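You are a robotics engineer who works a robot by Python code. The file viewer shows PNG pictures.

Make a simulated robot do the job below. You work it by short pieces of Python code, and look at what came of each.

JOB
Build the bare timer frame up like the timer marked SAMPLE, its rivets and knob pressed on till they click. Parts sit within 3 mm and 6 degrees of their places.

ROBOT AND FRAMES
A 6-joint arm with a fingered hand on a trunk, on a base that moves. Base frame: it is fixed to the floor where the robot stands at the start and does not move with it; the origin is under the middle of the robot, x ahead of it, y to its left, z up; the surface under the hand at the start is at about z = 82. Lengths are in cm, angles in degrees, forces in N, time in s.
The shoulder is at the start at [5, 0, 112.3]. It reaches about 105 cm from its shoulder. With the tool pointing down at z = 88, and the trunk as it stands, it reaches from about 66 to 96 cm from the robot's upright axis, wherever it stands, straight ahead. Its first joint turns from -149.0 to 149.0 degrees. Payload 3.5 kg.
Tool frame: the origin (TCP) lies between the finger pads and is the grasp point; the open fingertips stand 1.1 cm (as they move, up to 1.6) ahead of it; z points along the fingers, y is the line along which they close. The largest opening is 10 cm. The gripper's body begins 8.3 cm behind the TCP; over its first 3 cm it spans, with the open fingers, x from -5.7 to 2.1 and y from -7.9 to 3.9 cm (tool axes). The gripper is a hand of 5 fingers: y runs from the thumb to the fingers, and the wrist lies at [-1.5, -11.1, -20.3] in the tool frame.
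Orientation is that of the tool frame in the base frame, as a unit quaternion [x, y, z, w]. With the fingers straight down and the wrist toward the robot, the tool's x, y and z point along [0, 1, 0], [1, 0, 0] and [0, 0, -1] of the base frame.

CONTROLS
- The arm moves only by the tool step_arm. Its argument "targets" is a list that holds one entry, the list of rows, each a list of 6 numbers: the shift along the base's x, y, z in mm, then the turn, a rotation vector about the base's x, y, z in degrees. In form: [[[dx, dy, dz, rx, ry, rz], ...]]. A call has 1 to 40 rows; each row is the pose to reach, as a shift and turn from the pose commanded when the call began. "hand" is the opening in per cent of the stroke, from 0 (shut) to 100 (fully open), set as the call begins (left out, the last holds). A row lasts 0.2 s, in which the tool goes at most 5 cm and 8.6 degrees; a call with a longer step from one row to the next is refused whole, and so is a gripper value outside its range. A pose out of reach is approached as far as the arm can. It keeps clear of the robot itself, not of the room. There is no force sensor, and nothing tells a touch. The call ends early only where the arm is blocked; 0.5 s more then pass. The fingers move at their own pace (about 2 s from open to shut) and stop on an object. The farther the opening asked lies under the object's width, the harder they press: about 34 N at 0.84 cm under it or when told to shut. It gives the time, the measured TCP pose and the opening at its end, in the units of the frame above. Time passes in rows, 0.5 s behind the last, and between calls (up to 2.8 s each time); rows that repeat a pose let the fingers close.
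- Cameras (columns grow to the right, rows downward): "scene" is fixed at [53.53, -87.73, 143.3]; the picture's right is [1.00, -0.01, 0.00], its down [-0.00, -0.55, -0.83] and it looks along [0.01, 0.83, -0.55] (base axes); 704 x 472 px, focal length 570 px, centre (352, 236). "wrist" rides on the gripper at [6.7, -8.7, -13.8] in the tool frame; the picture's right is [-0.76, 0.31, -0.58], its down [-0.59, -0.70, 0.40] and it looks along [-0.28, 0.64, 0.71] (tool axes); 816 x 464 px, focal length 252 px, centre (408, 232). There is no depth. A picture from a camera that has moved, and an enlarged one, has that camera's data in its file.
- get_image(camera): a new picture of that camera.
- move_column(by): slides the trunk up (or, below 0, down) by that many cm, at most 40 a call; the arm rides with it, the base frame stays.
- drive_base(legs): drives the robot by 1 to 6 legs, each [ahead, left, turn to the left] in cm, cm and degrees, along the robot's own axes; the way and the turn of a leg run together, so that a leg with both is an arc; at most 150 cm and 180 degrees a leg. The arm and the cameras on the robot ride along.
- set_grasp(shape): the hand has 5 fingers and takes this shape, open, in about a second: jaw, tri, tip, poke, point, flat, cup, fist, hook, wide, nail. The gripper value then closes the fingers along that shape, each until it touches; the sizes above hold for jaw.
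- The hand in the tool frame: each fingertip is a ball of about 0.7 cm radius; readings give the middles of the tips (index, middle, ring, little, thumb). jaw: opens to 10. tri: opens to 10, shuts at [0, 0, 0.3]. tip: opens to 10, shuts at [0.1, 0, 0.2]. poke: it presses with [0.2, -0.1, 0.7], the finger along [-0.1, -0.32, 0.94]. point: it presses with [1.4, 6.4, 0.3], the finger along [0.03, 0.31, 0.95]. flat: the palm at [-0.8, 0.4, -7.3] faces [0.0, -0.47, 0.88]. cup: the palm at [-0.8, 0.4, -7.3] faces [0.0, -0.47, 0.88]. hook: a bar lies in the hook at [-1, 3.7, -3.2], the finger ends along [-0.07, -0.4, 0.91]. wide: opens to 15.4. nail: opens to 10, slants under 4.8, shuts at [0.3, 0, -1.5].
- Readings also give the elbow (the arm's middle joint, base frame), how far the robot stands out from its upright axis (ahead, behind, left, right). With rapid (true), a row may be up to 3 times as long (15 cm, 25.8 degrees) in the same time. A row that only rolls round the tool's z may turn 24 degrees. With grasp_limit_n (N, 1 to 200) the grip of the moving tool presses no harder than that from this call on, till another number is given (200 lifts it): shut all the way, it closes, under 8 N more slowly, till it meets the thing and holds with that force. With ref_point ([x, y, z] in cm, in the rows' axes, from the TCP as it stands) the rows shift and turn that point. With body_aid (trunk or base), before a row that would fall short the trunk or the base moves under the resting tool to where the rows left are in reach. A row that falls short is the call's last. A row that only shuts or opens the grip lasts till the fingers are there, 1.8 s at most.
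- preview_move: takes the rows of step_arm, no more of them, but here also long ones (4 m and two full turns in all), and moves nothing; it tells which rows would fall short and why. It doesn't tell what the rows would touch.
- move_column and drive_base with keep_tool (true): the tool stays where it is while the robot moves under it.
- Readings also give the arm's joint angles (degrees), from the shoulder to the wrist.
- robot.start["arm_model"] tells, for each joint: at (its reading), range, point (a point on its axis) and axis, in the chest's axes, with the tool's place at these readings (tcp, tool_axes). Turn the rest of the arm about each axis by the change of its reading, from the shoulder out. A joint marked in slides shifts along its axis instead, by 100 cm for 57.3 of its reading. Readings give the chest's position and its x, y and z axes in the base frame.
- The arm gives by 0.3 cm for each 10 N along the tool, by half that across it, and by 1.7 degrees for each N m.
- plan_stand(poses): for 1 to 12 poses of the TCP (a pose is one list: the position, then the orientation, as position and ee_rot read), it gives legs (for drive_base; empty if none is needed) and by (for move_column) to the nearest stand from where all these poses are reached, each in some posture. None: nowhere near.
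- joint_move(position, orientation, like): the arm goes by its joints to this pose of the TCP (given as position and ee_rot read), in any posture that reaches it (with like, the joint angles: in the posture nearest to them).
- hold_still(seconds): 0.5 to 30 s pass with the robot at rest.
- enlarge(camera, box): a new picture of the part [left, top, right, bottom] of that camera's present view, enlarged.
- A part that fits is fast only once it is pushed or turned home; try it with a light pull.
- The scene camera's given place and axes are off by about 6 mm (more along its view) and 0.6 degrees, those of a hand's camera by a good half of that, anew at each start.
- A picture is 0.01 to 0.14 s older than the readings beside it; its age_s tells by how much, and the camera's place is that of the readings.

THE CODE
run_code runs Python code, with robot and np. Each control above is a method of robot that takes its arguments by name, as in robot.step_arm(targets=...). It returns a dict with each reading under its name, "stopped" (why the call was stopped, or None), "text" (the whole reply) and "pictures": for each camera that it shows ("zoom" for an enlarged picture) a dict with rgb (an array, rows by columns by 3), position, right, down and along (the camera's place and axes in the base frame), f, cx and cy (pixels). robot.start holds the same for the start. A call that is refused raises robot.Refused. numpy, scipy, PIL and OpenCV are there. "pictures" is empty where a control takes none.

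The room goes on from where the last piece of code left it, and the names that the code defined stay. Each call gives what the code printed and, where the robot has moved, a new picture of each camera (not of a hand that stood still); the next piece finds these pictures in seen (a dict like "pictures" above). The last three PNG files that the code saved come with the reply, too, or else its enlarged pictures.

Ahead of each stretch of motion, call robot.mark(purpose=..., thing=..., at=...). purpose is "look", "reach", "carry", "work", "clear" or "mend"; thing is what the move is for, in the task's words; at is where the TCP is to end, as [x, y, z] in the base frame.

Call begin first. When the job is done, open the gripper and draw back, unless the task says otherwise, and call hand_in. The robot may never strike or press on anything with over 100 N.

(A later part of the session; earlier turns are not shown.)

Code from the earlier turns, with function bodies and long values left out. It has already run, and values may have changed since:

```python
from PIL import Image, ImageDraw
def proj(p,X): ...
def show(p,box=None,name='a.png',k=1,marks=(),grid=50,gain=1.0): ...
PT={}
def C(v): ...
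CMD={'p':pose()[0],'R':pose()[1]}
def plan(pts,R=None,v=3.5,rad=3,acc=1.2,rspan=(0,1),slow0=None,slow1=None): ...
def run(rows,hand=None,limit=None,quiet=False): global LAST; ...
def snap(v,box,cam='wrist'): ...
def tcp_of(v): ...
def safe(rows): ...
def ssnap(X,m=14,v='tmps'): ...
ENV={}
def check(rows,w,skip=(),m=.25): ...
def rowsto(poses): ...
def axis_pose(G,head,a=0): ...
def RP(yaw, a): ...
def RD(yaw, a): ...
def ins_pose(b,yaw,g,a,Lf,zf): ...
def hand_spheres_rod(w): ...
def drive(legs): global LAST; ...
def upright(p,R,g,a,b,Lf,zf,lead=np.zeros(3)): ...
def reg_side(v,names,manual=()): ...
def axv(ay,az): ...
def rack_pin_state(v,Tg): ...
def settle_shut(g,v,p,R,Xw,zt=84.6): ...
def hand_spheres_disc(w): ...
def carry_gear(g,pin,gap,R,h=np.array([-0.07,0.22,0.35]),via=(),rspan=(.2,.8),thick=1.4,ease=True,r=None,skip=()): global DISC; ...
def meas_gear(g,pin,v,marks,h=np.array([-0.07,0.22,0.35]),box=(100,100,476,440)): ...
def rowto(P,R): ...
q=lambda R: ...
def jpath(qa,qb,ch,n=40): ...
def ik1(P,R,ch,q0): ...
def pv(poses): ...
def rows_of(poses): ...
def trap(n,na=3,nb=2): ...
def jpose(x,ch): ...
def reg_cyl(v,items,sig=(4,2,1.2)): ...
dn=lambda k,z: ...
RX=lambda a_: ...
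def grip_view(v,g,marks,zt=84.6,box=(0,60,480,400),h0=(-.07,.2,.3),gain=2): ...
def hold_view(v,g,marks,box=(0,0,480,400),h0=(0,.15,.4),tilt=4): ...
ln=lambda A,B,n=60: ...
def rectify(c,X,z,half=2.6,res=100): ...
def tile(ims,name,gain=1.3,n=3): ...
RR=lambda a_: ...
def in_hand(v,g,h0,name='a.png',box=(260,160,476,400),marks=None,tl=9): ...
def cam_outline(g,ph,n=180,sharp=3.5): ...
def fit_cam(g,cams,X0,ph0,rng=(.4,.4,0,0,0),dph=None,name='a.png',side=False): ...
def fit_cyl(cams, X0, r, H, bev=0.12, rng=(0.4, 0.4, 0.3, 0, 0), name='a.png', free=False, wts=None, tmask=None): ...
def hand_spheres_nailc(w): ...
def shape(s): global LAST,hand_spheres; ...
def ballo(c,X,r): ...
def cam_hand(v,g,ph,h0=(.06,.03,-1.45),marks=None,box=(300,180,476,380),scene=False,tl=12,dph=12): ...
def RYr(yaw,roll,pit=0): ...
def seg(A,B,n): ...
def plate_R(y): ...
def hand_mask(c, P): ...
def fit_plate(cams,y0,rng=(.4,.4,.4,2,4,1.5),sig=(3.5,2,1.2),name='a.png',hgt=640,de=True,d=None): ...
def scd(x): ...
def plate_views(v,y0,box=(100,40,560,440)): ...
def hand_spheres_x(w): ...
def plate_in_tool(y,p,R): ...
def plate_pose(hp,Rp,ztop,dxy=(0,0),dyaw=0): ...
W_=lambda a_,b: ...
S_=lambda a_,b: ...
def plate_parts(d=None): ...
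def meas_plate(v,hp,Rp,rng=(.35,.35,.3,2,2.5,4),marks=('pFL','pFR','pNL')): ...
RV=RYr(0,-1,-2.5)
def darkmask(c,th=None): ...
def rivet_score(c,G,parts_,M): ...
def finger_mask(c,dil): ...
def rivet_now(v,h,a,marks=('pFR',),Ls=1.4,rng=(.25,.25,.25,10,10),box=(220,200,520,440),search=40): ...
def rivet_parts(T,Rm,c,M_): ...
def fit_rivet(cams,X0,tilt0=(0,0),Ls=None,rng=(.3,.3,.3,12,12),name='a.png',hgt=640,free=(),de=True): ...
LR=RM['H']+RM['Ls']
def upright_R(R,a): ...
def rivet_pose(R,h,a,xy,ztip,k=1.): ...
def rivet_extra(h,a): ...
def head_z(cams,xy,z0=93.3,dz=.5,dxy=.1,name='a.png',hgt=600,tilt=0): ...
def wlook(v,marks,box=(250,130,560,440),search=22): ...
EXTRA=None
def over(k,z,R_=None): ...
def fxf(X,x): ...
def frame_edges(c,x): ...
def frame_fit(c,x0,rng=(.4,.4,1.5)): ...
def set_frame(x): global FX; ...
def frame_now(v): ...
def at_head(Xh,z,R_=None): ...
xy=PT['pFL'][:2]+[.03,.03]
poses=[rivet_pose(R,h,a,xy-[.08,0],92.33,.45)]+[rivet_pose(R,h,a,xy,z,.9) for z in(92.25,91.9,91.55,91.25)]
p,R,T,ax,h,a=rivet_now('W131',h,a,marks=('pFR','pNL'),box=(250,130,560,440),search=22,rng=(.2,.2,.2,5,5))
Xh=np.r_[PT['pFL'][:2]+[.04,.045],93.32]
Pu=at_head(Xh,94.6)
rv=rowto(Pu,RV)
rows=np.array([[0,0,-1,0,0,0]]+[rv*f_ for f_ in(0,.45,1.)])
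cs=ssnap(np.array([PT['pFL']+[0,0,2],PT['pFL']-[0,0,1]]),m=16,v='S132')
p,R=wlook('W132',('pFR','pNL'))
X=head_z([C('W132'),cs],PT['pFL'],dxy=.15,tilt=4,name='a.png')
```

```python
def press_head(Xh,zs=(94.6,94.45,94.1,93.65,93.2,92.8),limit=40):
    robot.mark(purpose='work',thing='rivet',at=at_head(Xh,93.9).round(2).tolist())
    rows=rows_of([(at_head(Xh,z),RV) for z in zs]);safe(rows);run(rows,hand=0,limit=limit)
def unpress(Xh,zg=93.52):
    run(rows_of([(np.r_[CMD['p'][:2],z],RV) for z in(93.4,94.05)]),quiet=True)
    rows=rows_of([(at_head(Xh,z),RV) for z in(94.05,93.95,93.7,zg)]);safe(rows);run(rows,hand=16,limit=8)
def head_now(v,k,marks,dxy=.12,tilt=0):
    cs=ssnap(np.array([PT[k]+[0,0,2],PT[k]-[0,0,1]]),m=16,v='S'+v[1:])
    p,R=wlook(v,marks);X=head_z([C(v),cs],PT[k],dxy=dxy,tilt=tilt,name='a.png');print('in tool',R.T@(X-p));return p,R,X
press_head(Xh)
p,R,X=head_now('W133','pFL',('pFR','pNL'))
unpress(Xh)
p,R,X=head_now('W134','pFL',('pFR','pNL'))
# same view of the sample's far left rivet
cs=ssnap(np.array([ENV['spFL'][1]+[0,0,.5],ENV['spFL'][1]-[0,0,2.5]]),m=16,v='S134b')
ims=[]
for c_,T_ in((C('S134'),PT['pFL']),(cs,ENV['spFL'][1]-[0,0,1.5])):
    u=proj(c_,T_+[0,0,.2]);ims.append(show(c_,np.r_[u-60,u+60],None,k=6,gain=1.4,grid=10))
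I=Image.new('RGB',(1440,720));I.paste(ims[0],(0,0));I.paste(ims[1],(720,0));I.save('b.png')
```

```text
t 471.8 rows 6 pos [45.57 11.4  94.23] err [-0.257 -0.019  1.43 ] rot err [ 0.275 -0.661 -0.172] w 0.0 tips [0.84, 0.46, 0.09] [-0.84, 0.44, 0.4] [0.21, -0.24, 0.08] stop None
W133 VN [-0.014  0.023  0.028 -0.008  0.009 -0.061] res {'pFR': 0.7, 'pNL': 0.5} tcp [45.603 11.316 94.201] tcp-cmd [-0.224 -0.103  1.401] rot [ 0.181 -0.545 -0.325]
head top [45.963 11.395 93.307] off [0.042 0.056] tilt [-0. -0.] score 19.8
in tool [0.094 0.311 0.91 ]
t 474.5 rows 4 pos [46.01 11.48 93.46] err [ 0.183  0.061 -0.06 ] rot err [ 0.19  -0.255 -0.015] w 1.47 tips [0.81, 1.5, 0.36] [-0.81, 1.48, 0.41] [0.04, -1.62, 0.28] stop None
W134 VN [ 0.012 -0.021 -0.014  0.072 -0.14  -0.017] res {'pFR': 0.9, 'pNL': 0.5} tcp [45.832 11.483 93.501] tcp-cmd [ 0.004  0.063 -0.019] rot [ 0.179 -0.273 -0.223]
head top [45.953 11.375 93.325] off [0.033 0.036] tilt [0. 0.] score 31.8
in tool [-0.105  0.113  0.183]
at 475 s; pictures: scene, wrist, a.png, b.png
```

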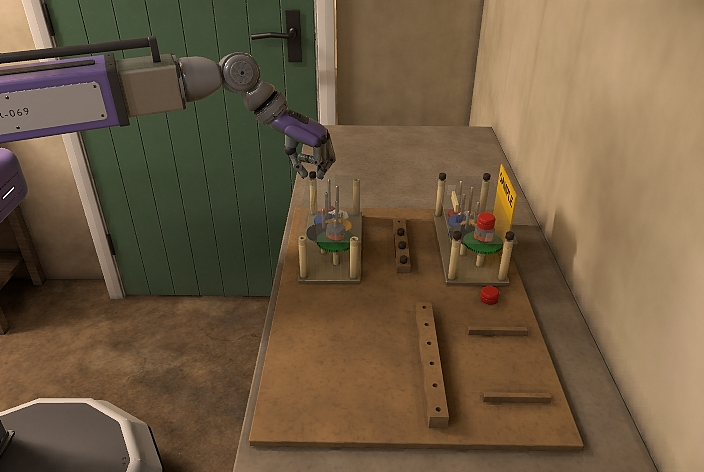

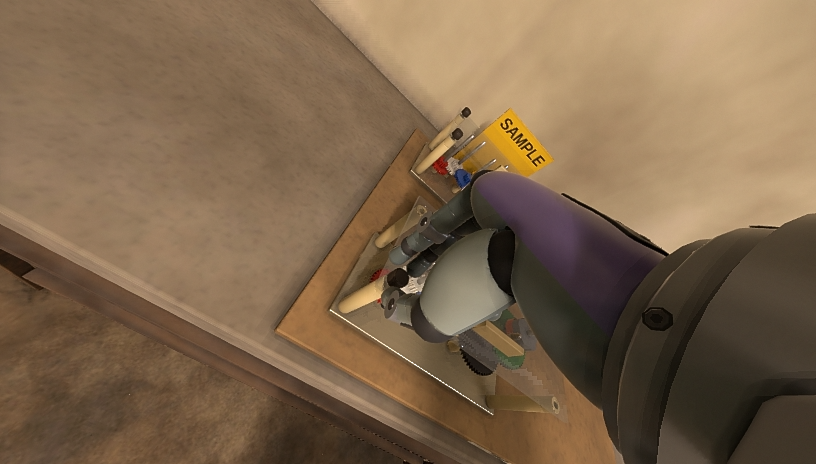

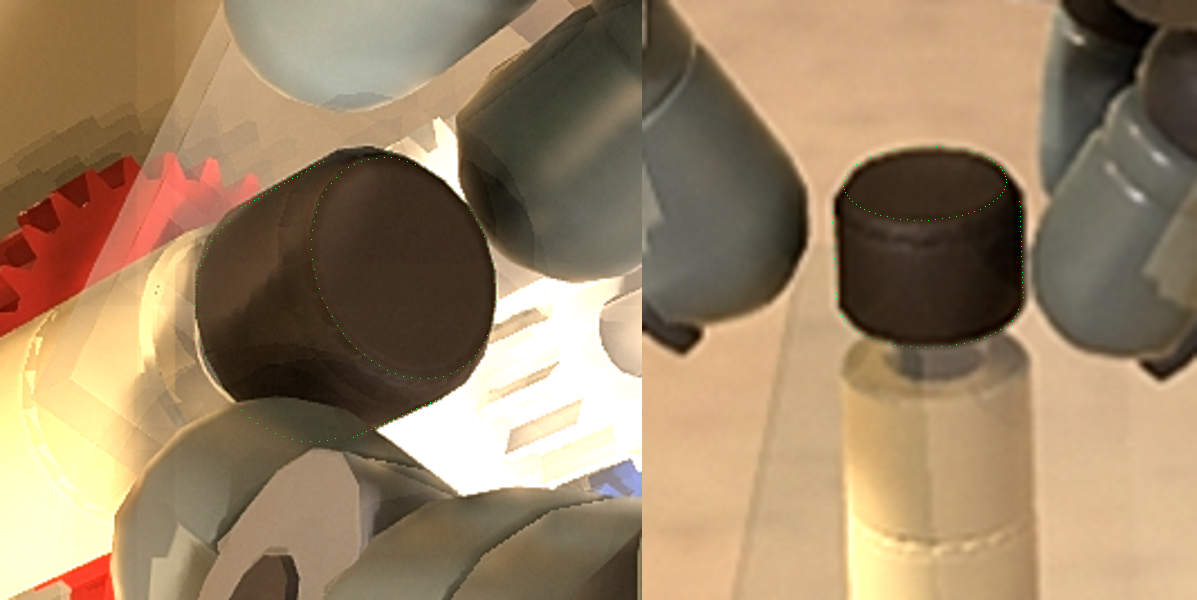

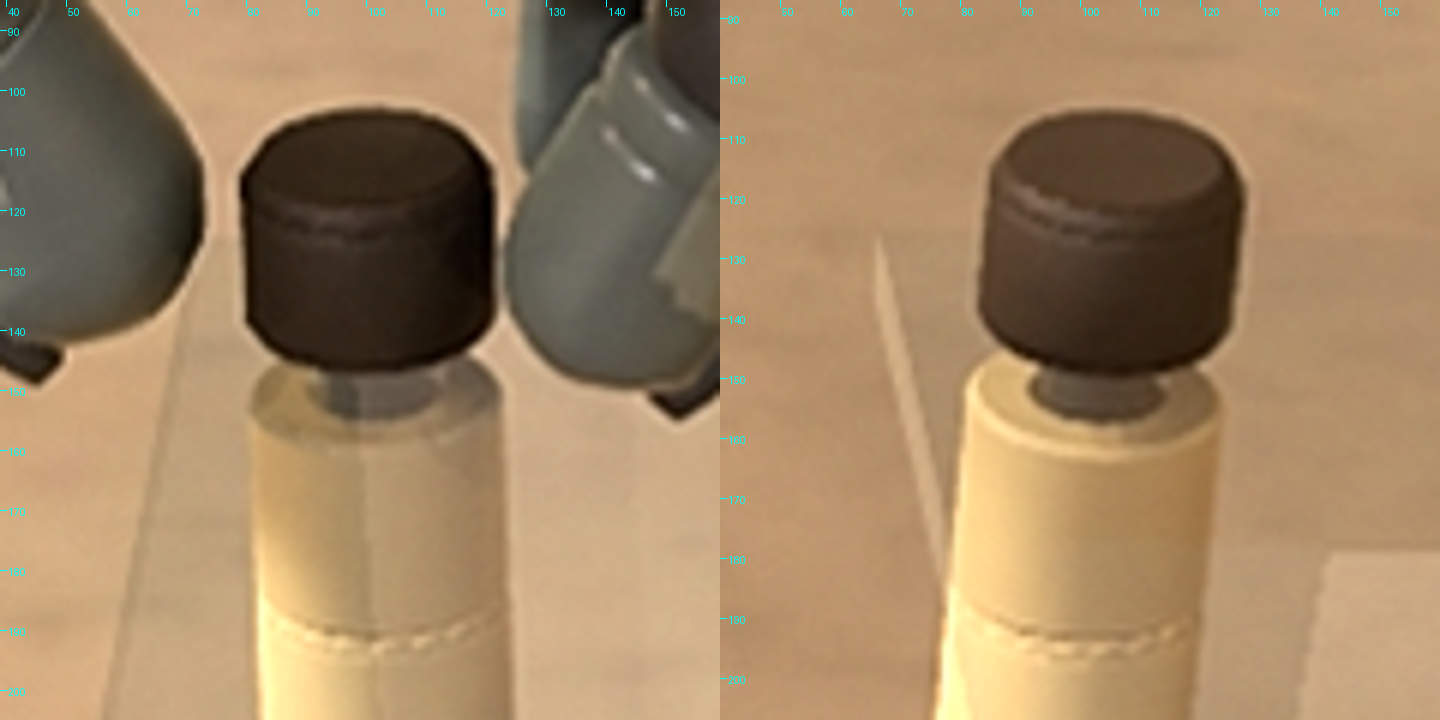

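```python
robot.mark(purpose='work',thing='rivet',at=(CMD['p']+[0,0,.2]).round(2).tolist())
run([[0,-.5,0,0,0,0]]*4,hand=7,limit=2.5)
p,R,X=head_now('W135','pFL',('pFR','pNL'))
import shutil;shutil.copy('a.png','b.png')
run([[0,0,1,0,0,0],[0,0,2,0,0,0]])
p,R,X=head_now('W136','pFL',('pFR','pNL'))
```

```text
t 475.9 rows 4 pos [46.   11.5  93.47] err [ 0.173  0.131 -0.05 ] rot err [ 0.19  -0.255 -0.015] w 1.03 tips [0.79, 1.12, 0.28] [-0.72, 1.13, 0.32] [-0.03, -1.32, 0.33] stop None
W135 VN [ 0.013 -0.023 -0.015  0.074 -0.136 -0.013] res {'pFR': 0.9, 'pNL': 0.5} tcp [45.818 11.502 93.505] tcp-cmd [-0.009  0.133 -0.015] rot [ 0.194 -0.287 -0.209]
head top [45.973 11.378 93.311] off [0.053 0.039] tilt [ 0. -0.] score 18.6
in tool [-0.121  0.145  0.203]
t 476.7 rows 2 pos [45.79 11.48 93.56] err [-0.037  0.111 -0.16 ] rot err [ 0.19  -0.255 -0.015] w 0.94 tips [0.79, 1.12, 0.28] [-0.86, 1.05, 0.27] [-0.03, -1.32, 0.33] stop None
W136 VN [ 0.023  0.01   0.004  0.004  0.002 -0.095] res {'pFR': 0.2, 'pNL': 0.3} tcp [45.865 11.467 93.656] tcp-cmd [ 0.038  0.098 -0.064] rot [ 0.107 -0.181 -0.291]
head top [45.972 11.388 93.308] off [0.051 0.048] tilt [-0. -0.] score 20.8
in tool [-0.073  0.091  0.355]
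at 477 s; pictures: scene, wrist, b.png, a.png
```

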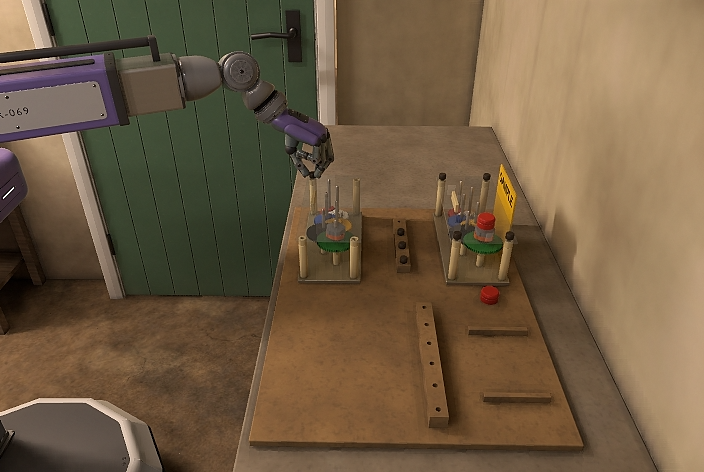

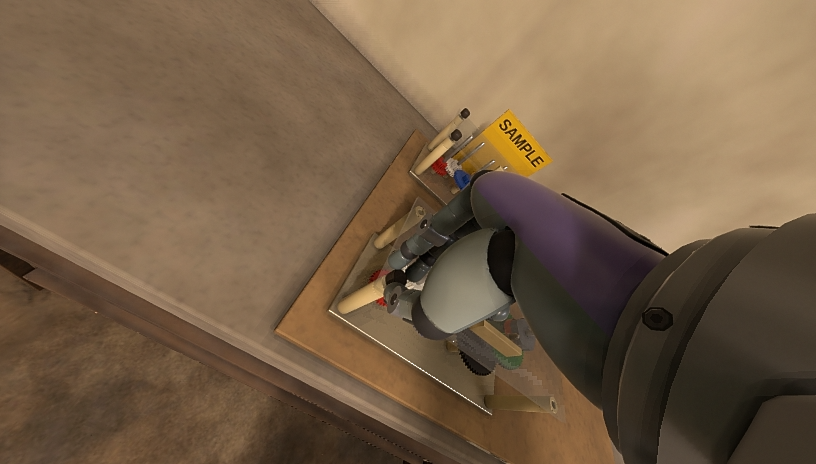

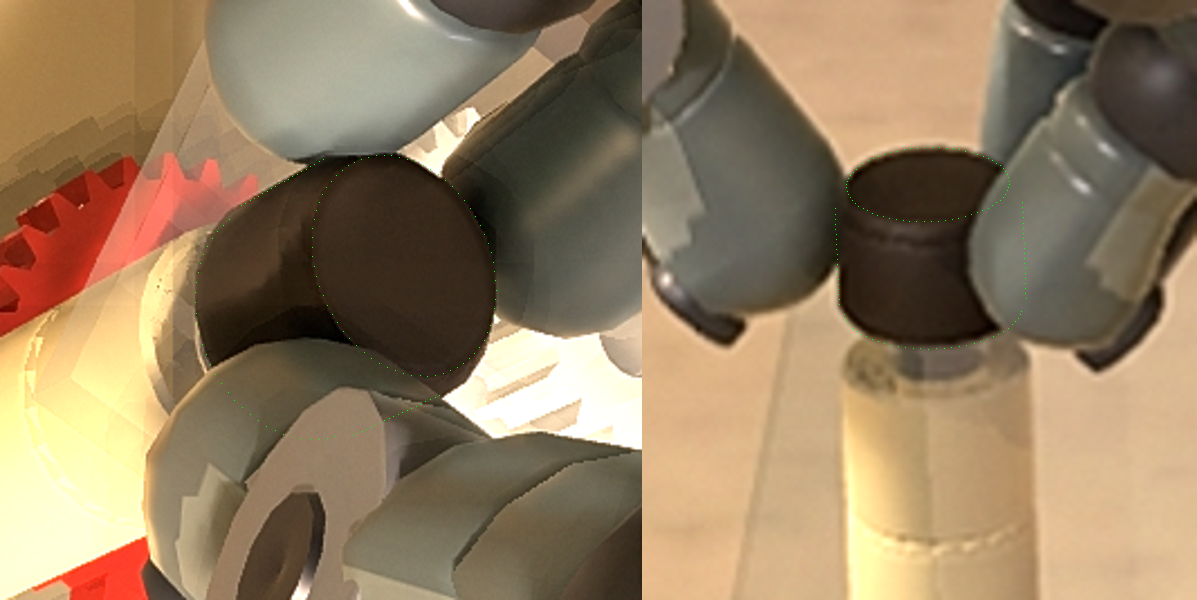

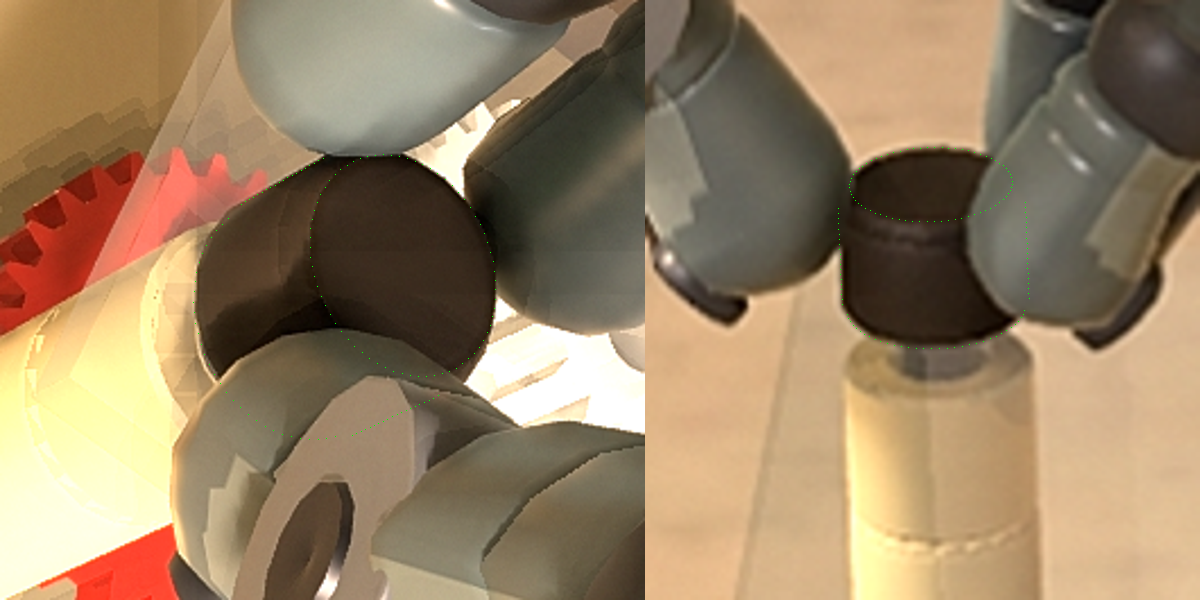

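```python
ENV['rFL']=('c',np.r_[PT['pFL'][:2],93.35],.7,92.2);ENV.pop('v4',None)
def to_rivet(k,src):
    Ph=np.r_[PT[k][:2]+[-.03,.13],87.7]
    Pu=np.r_[CMD['p'][:2],96.0];robot.mark(purpose='clear',thing='rivet',at=Pu.round(1).tolist())
    rows=np.array([[0,0,0,0,0,0],[0,0,4,0,0,0],[0,0,13,0,0,0.]]);run(rows,hand=24,limit=10,quiet=True)
    robot.mark(purpose='reach',thing='rivet',at=np.r_[Ph[:2],85.95].round(1).tolist())
    P0=CMD['p'];rows=plan([[P0[0]+.5,P0[1],96.8],[Ph[0]+.2,Ph[1],96.6],Ph],RV,v=3.5,rad=3)
    check(rows,2.4,m=.3);safe(rows);run(rows)
def aim_rivet(v,k,marks):
    p,R=wlook(v,marks,box=(150,200,520,464),search=40) if marks else (snap(v,[220,200,520,440]) and tcp_of(v))
    cs=ssnap(np.array([PT[k]]),m=20,v='S'+v[1:])
    X=head_z([C(v),cs],PT[k][:2]+[.04,.08],z0=85.85,dz=.2,dxy=.25,name='a.png');print('in tool',R.T@(X-p));return p,R,X
to_rivet('v3','pFL')
p,R,X=aim_rivet('W137','v3',('pFR',))
```

```text
clearance (0.93, 'plate', 'thumb', [62.8, 2.5, 87.7])
t 481.3 rows 11 pos [62.63  2.49 87.51] err [-0.152  0.025 -0.19 ] rot err [ 0.19  -0.255 -0.015] w 2.44 tips [0.79, 1.85, 0.34] [-0.84, 1.91, 0.33] [0.05, -2.07, 0.28] stop None
W137 VN [-0.005  0.007  0.001 -0.072 -0.043 -0.018] res {'pFR': 0.1} tcp [62.69   2.579 87.58 ] tcp-cmd [-0.092  0.114 -0.12 ] rot [ 0.164 -0.201 -0.148]
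head top [62.84   2.389 85.791] off [-0.012 -0.026] tilt [-0.  0.] score 22.1
in tool [-0.163  0.066  1.797]
at 481 s; pictures: scene, wrist, a.png
```

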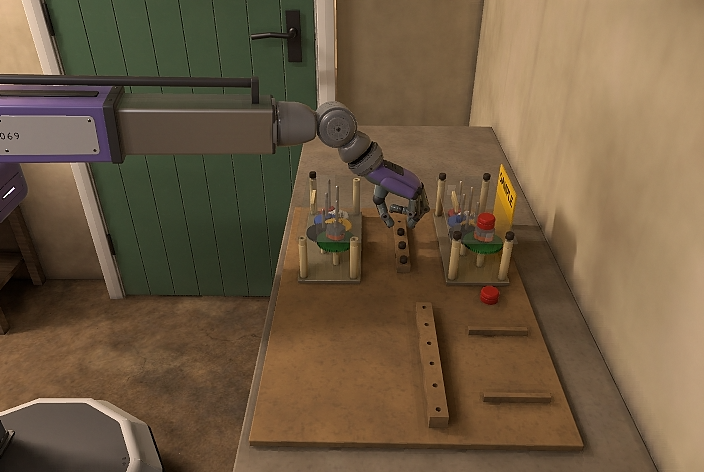

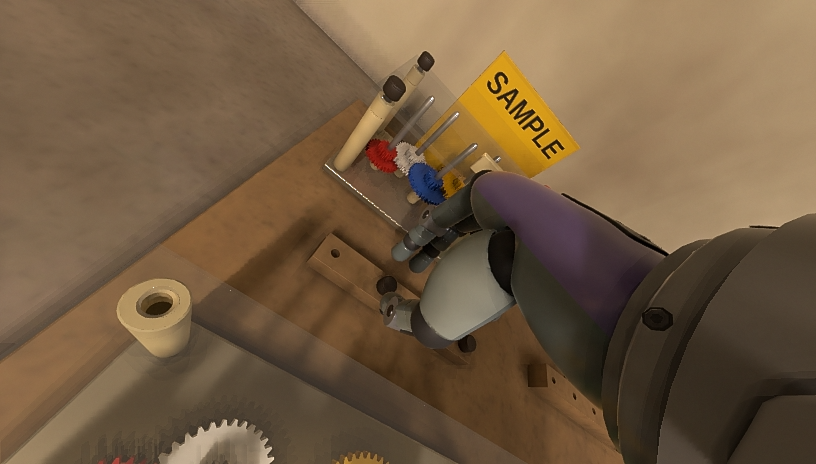

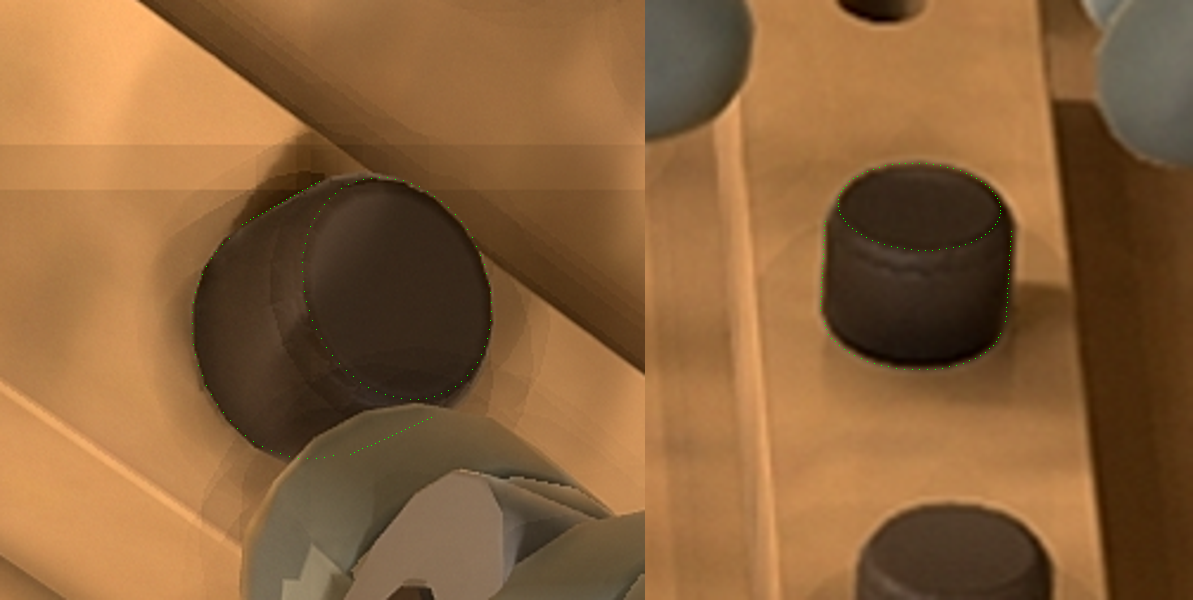

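```python
HV=np.array([-.03,.2,.06])
def pick_rivet(k,p,R,X,v,marks):
    CMD['p'],CMD['R']=p.copy(),R.copy();Pg=X-RV@HV
    robot.mark(purpose='reach',thing='rivet',at=Pg.round(2).tolist())
    rows=plan([Pg],RV,v=1.0,slow1=(.4,.4));check(rows,2.4,skip=(k,'rivrack'),m=.3);safe(rows);run(rows,quiet=True)
    run(np.zeros((2,6)),hand=5,limit=10)
    snap(v,[300,200,476,380]);c=C(v);p,R=tcp_of(v);cs=ssnap(np.array([X]),m=24,v='S'+v[1:])
    X=head_z([c,cs],X,z0=X[2],dz=.2,dxy=.25,tilt=4,name='b.png');h=R.T@(X-p);print('in tool',h);return p,R,X,h
p,R,X,h=pick_rivet('v3',p,R,X,'W138',())
```

```text
clearance (0.81, 'plate', 'thumb', [62.7, 2.5, 87.2])
t 483.6 rows 2 pos [62.71  2.46 85.9 ] err [0.072 0.04  0.058] rot err [ 0.19  -0.255 -0.015] w 0.93 tips [0.84, 1.18, 0.27] [-0.89, 1.01, 0.28] [0.05, -1.19, 0.26] stop None
head top [62.958  2.509 85.751] off [0.118 0.12 ] tilt [ 0.46 -1.7 ] score 11.6
in tool [0.016 0.274 0.143]
at 484 s; pictures: scene, wrist, b.png
```

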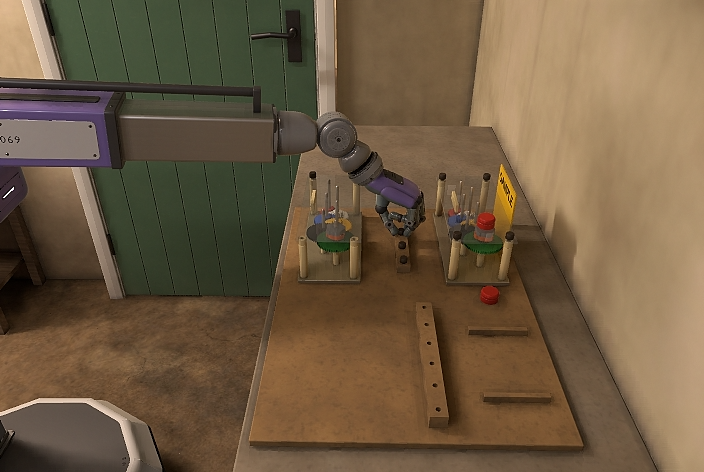

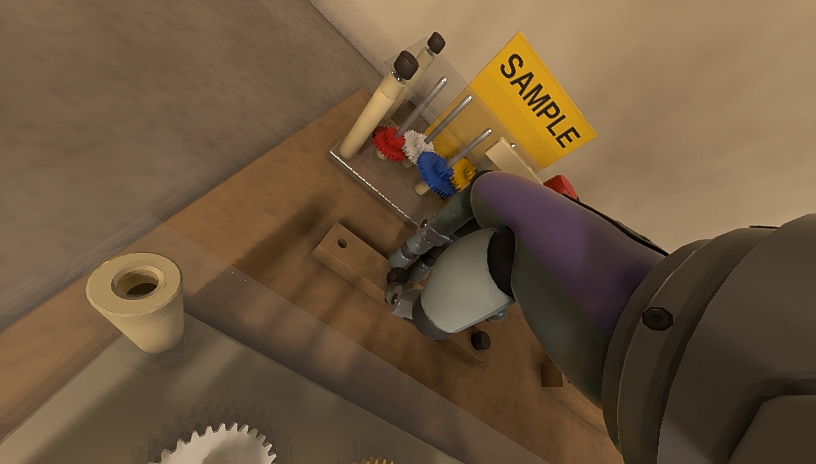

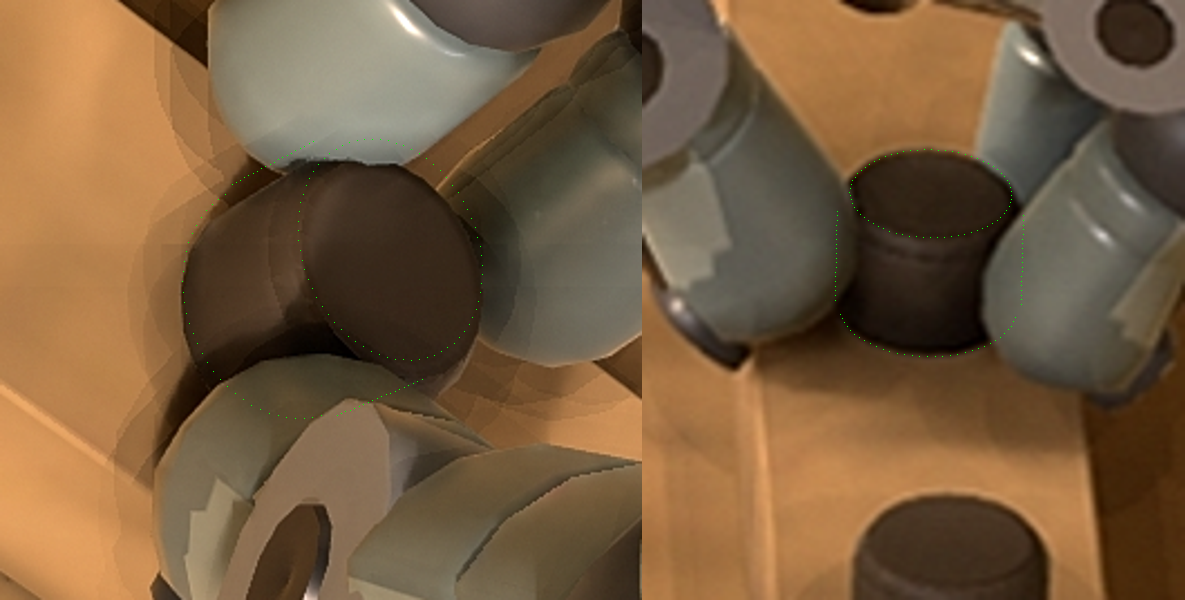

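```python
def lift_rivet(v,k):
    robot.mark(purpose='carry',thing='rivet',at=np.r_[PT[k][:2],93.9].round(1).tolist())
    run([[0,0,1,0,0,0],[.3,0,4.5,0,0,0],[.3,0,10,0,0,0],[.3,0,16,0,0,0],[.3,0,21,0,0,0]])
    return rivet_now(v,np.array([-.03,.28,.14]),np.array([0,.11,-.994]),marks=(),box=(300,200,476,380),rng=(.25,.25,.3,8,8))
p,R,T,ax,h,a=lift_rivet('W139','pFR')
```

```text
t 484.9 rows 5 pos [62.83  2.4  88.09] err [ 0.162 -0.02   0.148] rot err [ 0.19  -0.255 -0.015] w 0.91 tips [0.84, 1.18, 0.27] [-0.89, 0.69, 0.4] [0.01, -1.01, 0.25] stop None
rivet top [63.134  2.417 87.822] tilt [1.03  4.756] tip [62.932  2.461 85.401] score 25.56 {}
in tool [0.067 0.261 0.185] [-0.032  0.132 -0.991]
at 485 s; pictures: scene, wrist, a.png
```

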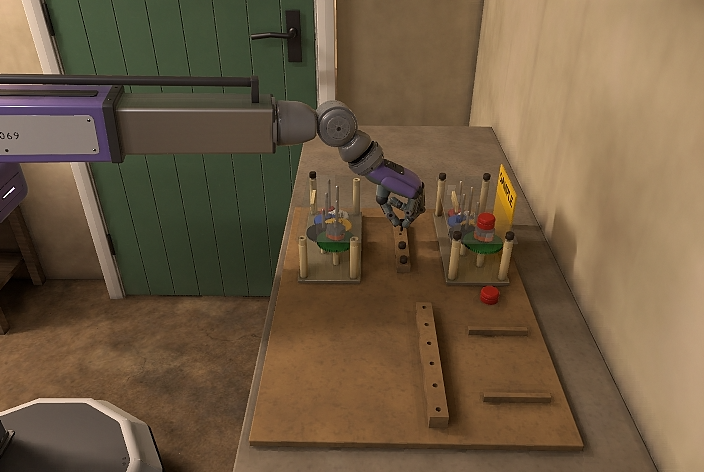

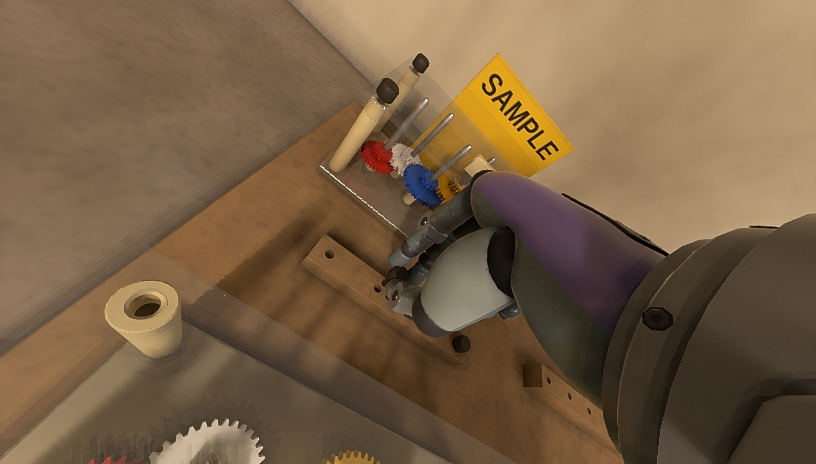

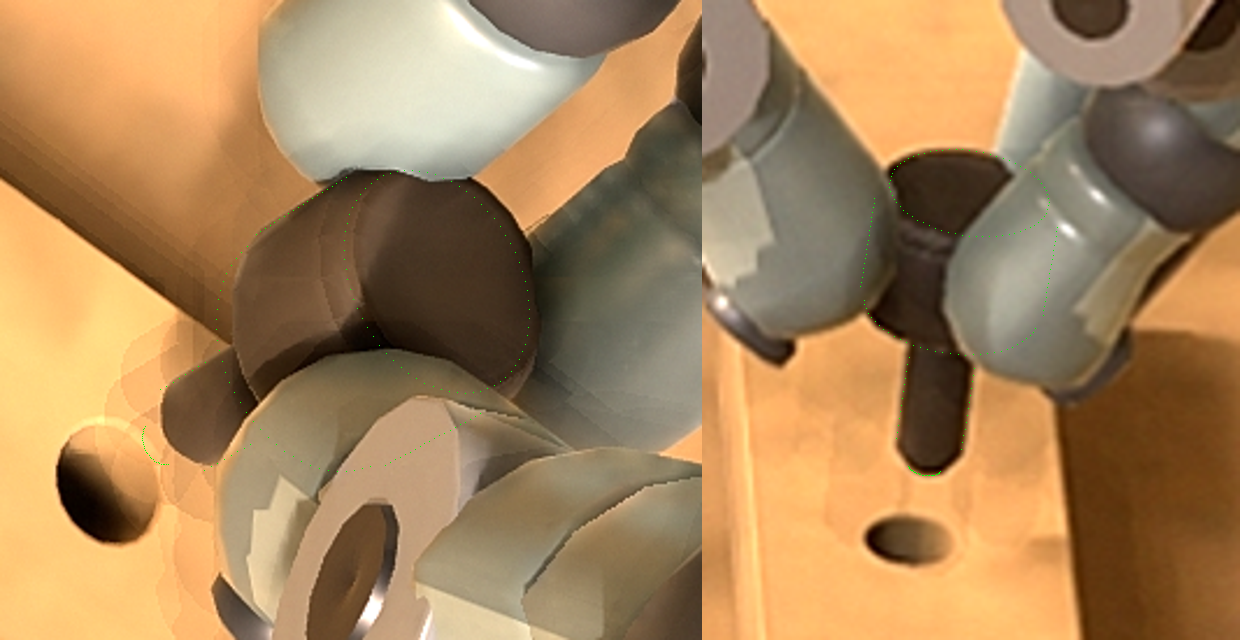

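```python
def carry_rivet(k,src,p,R,h,a,v,marks):
    global EXTRA
    EXTRA=rivet_extra(h,a);ENV.pop(src,None)
    Pt,Rt=rivet_pose(R,h,a,PT[k][:2]+[.03,.03],92.66)
    P0=CMD['p'];d=(Pt-P0)[:2];d/=np.linalg.norm(d)
    rows=plan([[P0[0]-.2,P0[1],96.8],np.r_[Pt[:2]-d*1.5,96.8],Pt+[0,0,.9],Pt],Rt,v=2.6,rad=3,acc=.8,rspan=(.3,.9),slow1=(1,.6))
    check(rows,1.2,m=.3);safe(rows);run(rows)
    frame_now('S'+v[1:]+'f')
    p,R,T,ax,h,a=rivet_now(v,h,a,marks=marks,box=(250,130,560,464),search=22,rng=(.25,.25,.25,6,6))
    print('tip off',T-ax*LR-PT[k]);return p,R,T,ax,h,a
h=np.array([0,.3,.15]);a=np.array([-.03,.13,-.991])
p,R,T,ax,h,a=carry_rivet('pFR','v3',p,R,h,a,'W140',('pFR','pNL','pNR'))
```

```text
clearance (0.4, 'plate', 'part', [54.3, 11.1, 95.2])
t 487.8 rows 12 pos [54.49 10.99 95.24] err [ 0.231 -0.126  0.05 ] rot err [0.118 0.007 0.02 ] w 0.96 tips [0.89, 1.18, 0.26] [-0.92, 0.78, 0.3] [-0.07, -0.97, 0.23] stop None
frame [ 0.111  0.032 -0.492]
W140 VN [ 0.028 -0.006 -0.015  0.058 -0.159 -0.05 ] res {'pFR': 0.9, 'pNR': 0.8} tcp [54.389 11.096 95.276] tcp-cmd [ 0.13  -0.02   0.086] rot [ 0.134  0.046 -0.194]
rivet top [54.748 11.11  95.175] tilt [0.852 1.2  ] tip [54.697 11.146 92.746] score 39.85 {}
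in tool [0.021 0.343 0.146] [-0.042  0.15  -0.988]
tip off [0.127 0.06  0.879]
at 488 s; pictures: scene, wrist, a.png
```

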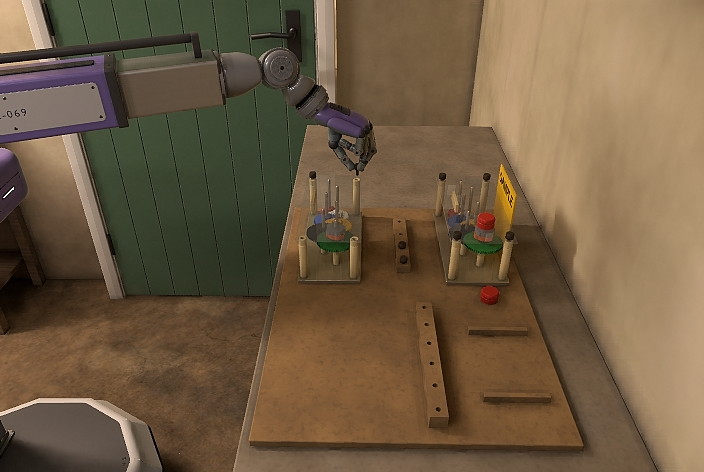

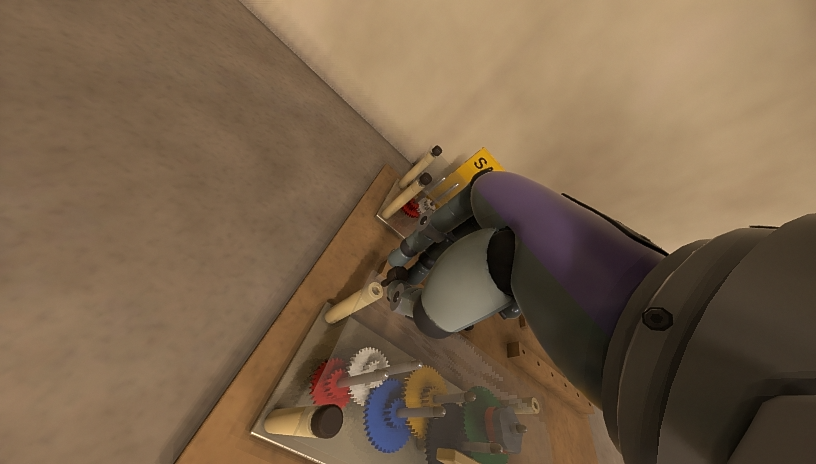

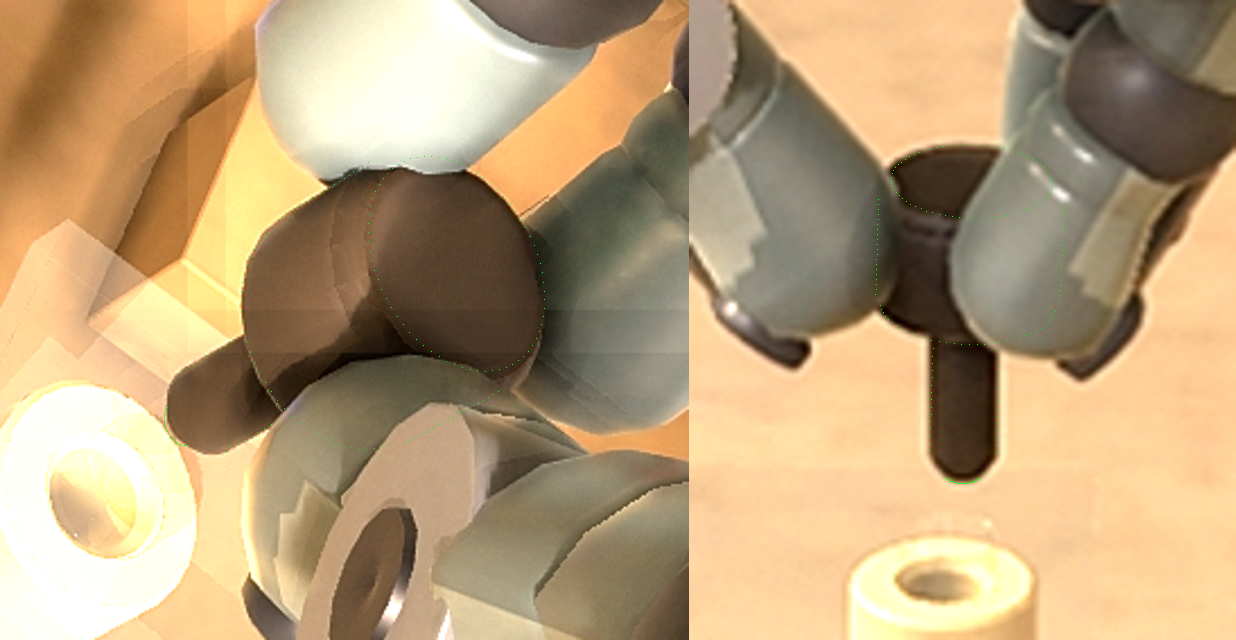

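```python
def insert_rivet(k,p,R,h,a,v,marks,off=(0,.02),zend=91.3):
    CMD['p'],CMD['R']=p.copy(),R.copy();xy=PT[k][:2]+off
    rows=rows_of([rivet_pose(R,h,a,xy,z,.6) for z in(92.55,92.28,91.95,91.6,zend)]);safe(rows);run(rows)
    p,R,T,ax,h,a=rivet_now(v,h,a,marks=marks,box=(250,130,560,464),search=22,rng=(.15,.15,.3,3,3))
    print('tip off',T-ax*LR-PT[k]);return p,R,T,ax,h,a
p,R,T,ax,h,a=insert_rivet('pFR',p,R,h,a,'W141',('pNR',))
```

```text
t 489.2 rows 5 pos [54.16 11.   93.76] err [-0.07  -0.078 -0.056] rot err [-0.394 -0.049  0.083] w 1.02 tips [0.89, 1.18, 0.26] [-0.92, 0.78, 0.3] [-0.07, -0.97, 0.23] stop None
W141 VN [-0.013  0.001 -0.011 -0.025 -0.024  0.03 ] res {'pNR': 0.1} tcp [54.206 11.073 93.746] tcp-cmd [-0.024 -0.006 -0.07 ] rot [-0.349  0.083  0.031]
rivet top [54.517 11.156 93.746] tilt [-0.573 -1.332] tip [54.574 11.132 91.317] score 19.67 {}
in tool [0.086 0.307 0.04 ] [-0.033  0.117 -0.993]
tip off [ 0.003  0.045 -0.549]
at 489 s; pictures: scene, wrist, a.png
```

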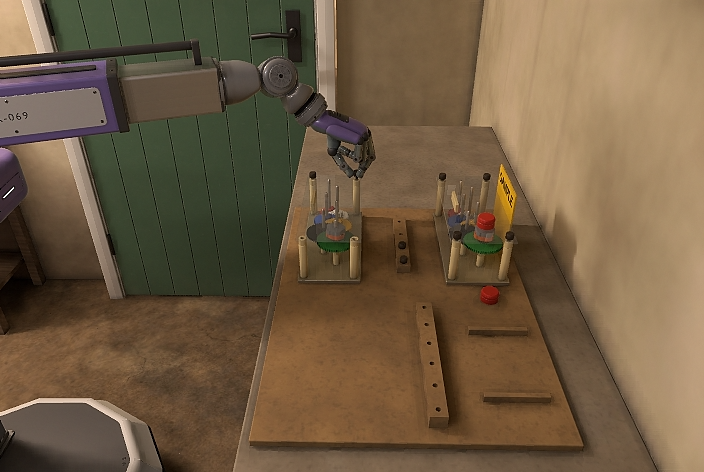

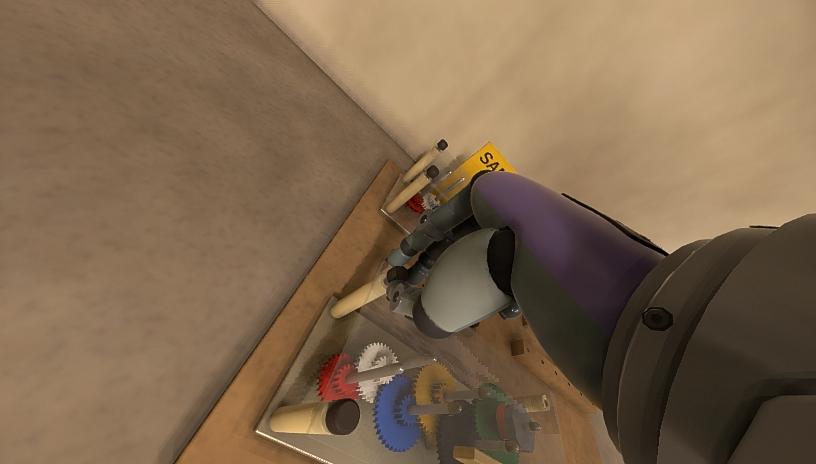

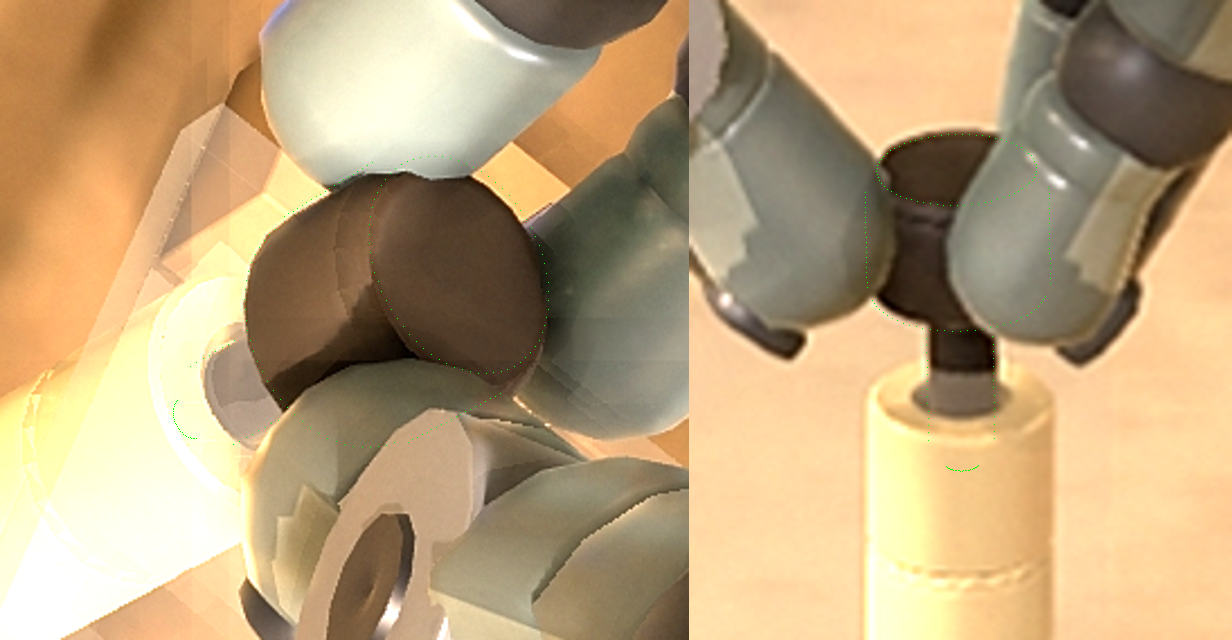

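```python
def release_rivet(k,p,R,v,marks,off=(.02,.04)):
    global EXTRA
    EXTRA=None;CMD['p'],CMD['R']=p.copy(),R.copy();Xh=np.r_[PT[k][:2]+off,93.32]
    Pu=at_head(Xh,94.6);rv=rowto(Pu,RV);robot.mark(purpose='work',thing='rivet',at=at_head(Xh,94.2).round(2).tolist())
    rows=np.array([rv*f_ for f_ in(0,.1,.55,1.)]);safe(rows);run(rows,hand=17,limit=30)
    return head_now(v,k,marks,dxy=.15,tilt=4)
p,R,X=release_rivet('pFR',p,R,'W142',('pNR',))
```

```text
t 491.2 rows 4 pos [54.5  11.27 94.46] err [ 0.043  0.108 -0.14 ] rot err [ 0.186 -0.254  0.147] w 1.47 tips [0.94, 1.6, 0.42] [-0.92, 1.51, 0.46] [0.0, -1.72, 0.27] stop None
W142 VN [ 0.001 -0.014  0.026  0.081  0.019  0.007] res {'pNR': 0.3} tcp [54.494 11.281 94.656] tcp-cmd [0.037 0.12  0.056] rot [ 0.214 -0.177 -0.093]
head top [54.566 11.168 93.406] off [-0.004  0.082] tilt [ 0.754 -0.068] score 31.1
in tool [-0.096  0.014  1.253]
at 491 s; pictures: scene, wrist, a.png
```

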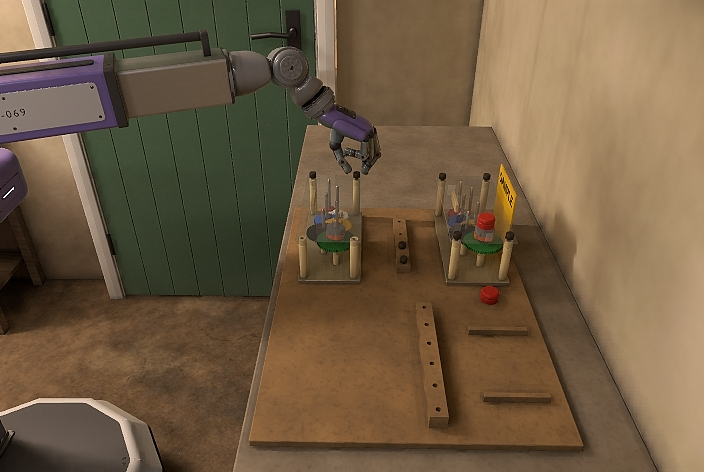

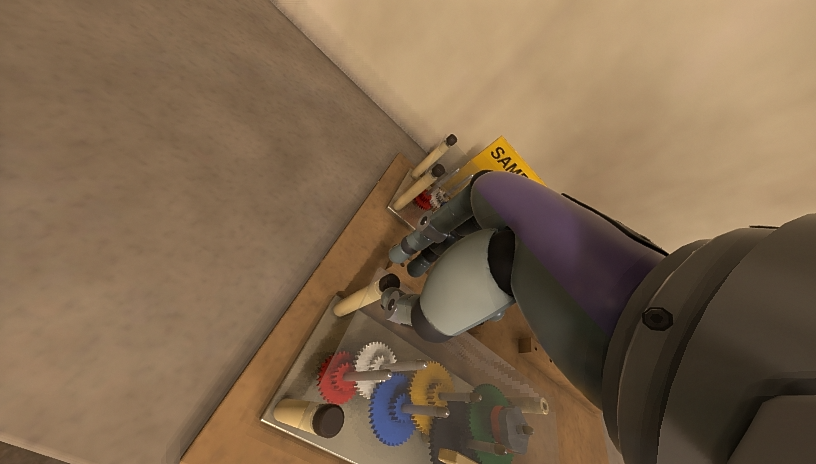

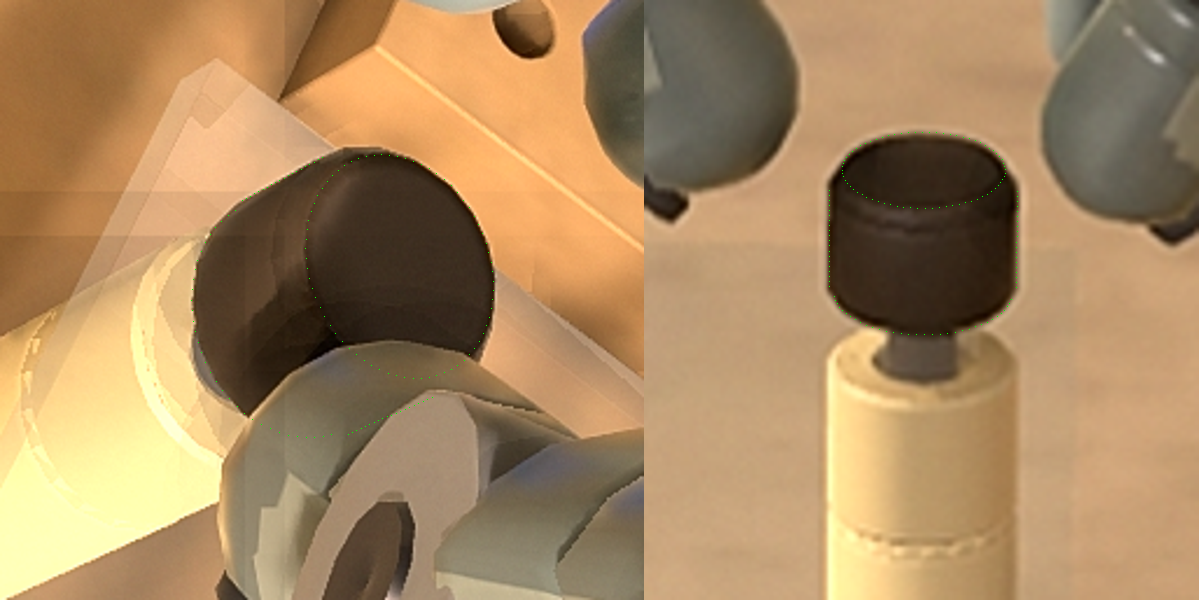

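```python
def press_and_look(k,p,R,X,v1,v2,marks,zg=93.55):
    CMD['p'],CMD['R']=p.copy(),R.copy();Xh=np.r_[X[:2],93.32]
    press_head(Xh,zs=(94.6,94.45,94.1,93.65,93.25,93.05))
    head_now(v1,k,marks);shutil.copy('a.png','b.png')
    unpress(Xh,zg);return head_now(v2,k,marks)
p,R,X=press_and_look('pFR',p,R,X,'W143','W144',('pNR',))
```

```text
t 492.7 rows 6 pos [54.21 10.92 93.83] err [-0.223 -0.283  0.78 ] rot err [ 0.109 -0.174 -0.018] w 0.14 tips [0.89, 0.54, 0.18] [-1.02, 0.2, 0.16] [0.01, -0.83, 0.3] stop None
W143 VN [ 0.05   0.011  0.008  0.005  0.071 -0.146] res {'pNR': 0.4} tcp [54.247 11.142 93.888] tcp-cmd [-0.186 -0.062  0.838] rot [-0.069 -0.127 -0.004]
head top [54.576 11.162 93.287] off [0.006 0.075] tilt [-0.  0.] score 17.5
in tool [0.031 0.301 0.615]
t 495.2 rows 4 pos [54.33 11.13 93.63] err [-0.103 -0.073  0.08 ] rot err [-0.218  0.149  0.053] w 1.79 tips [0.86, 1.47, 0.42] [-0.8, 1.55, 0.34] [-0.03, -1.68, 0.21] stop None
W144 VN [-0.018 -0.012  0.011  0.04  -0.015  0.052] res {'pNR': 0.2} tcp [54.378 11.128 93.591] tcp-cmd [-0.055 -0.075  0.041] rot [-0.249  0.161  0.024]
head top [54.566 11.126 93.294] off [-0.004  0.039] tilt [-0. -0.] score 30.9
in tool [0.004 0.176 0.305]
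at 495 s; pictures: scene, wrist, b.png, a.png
```

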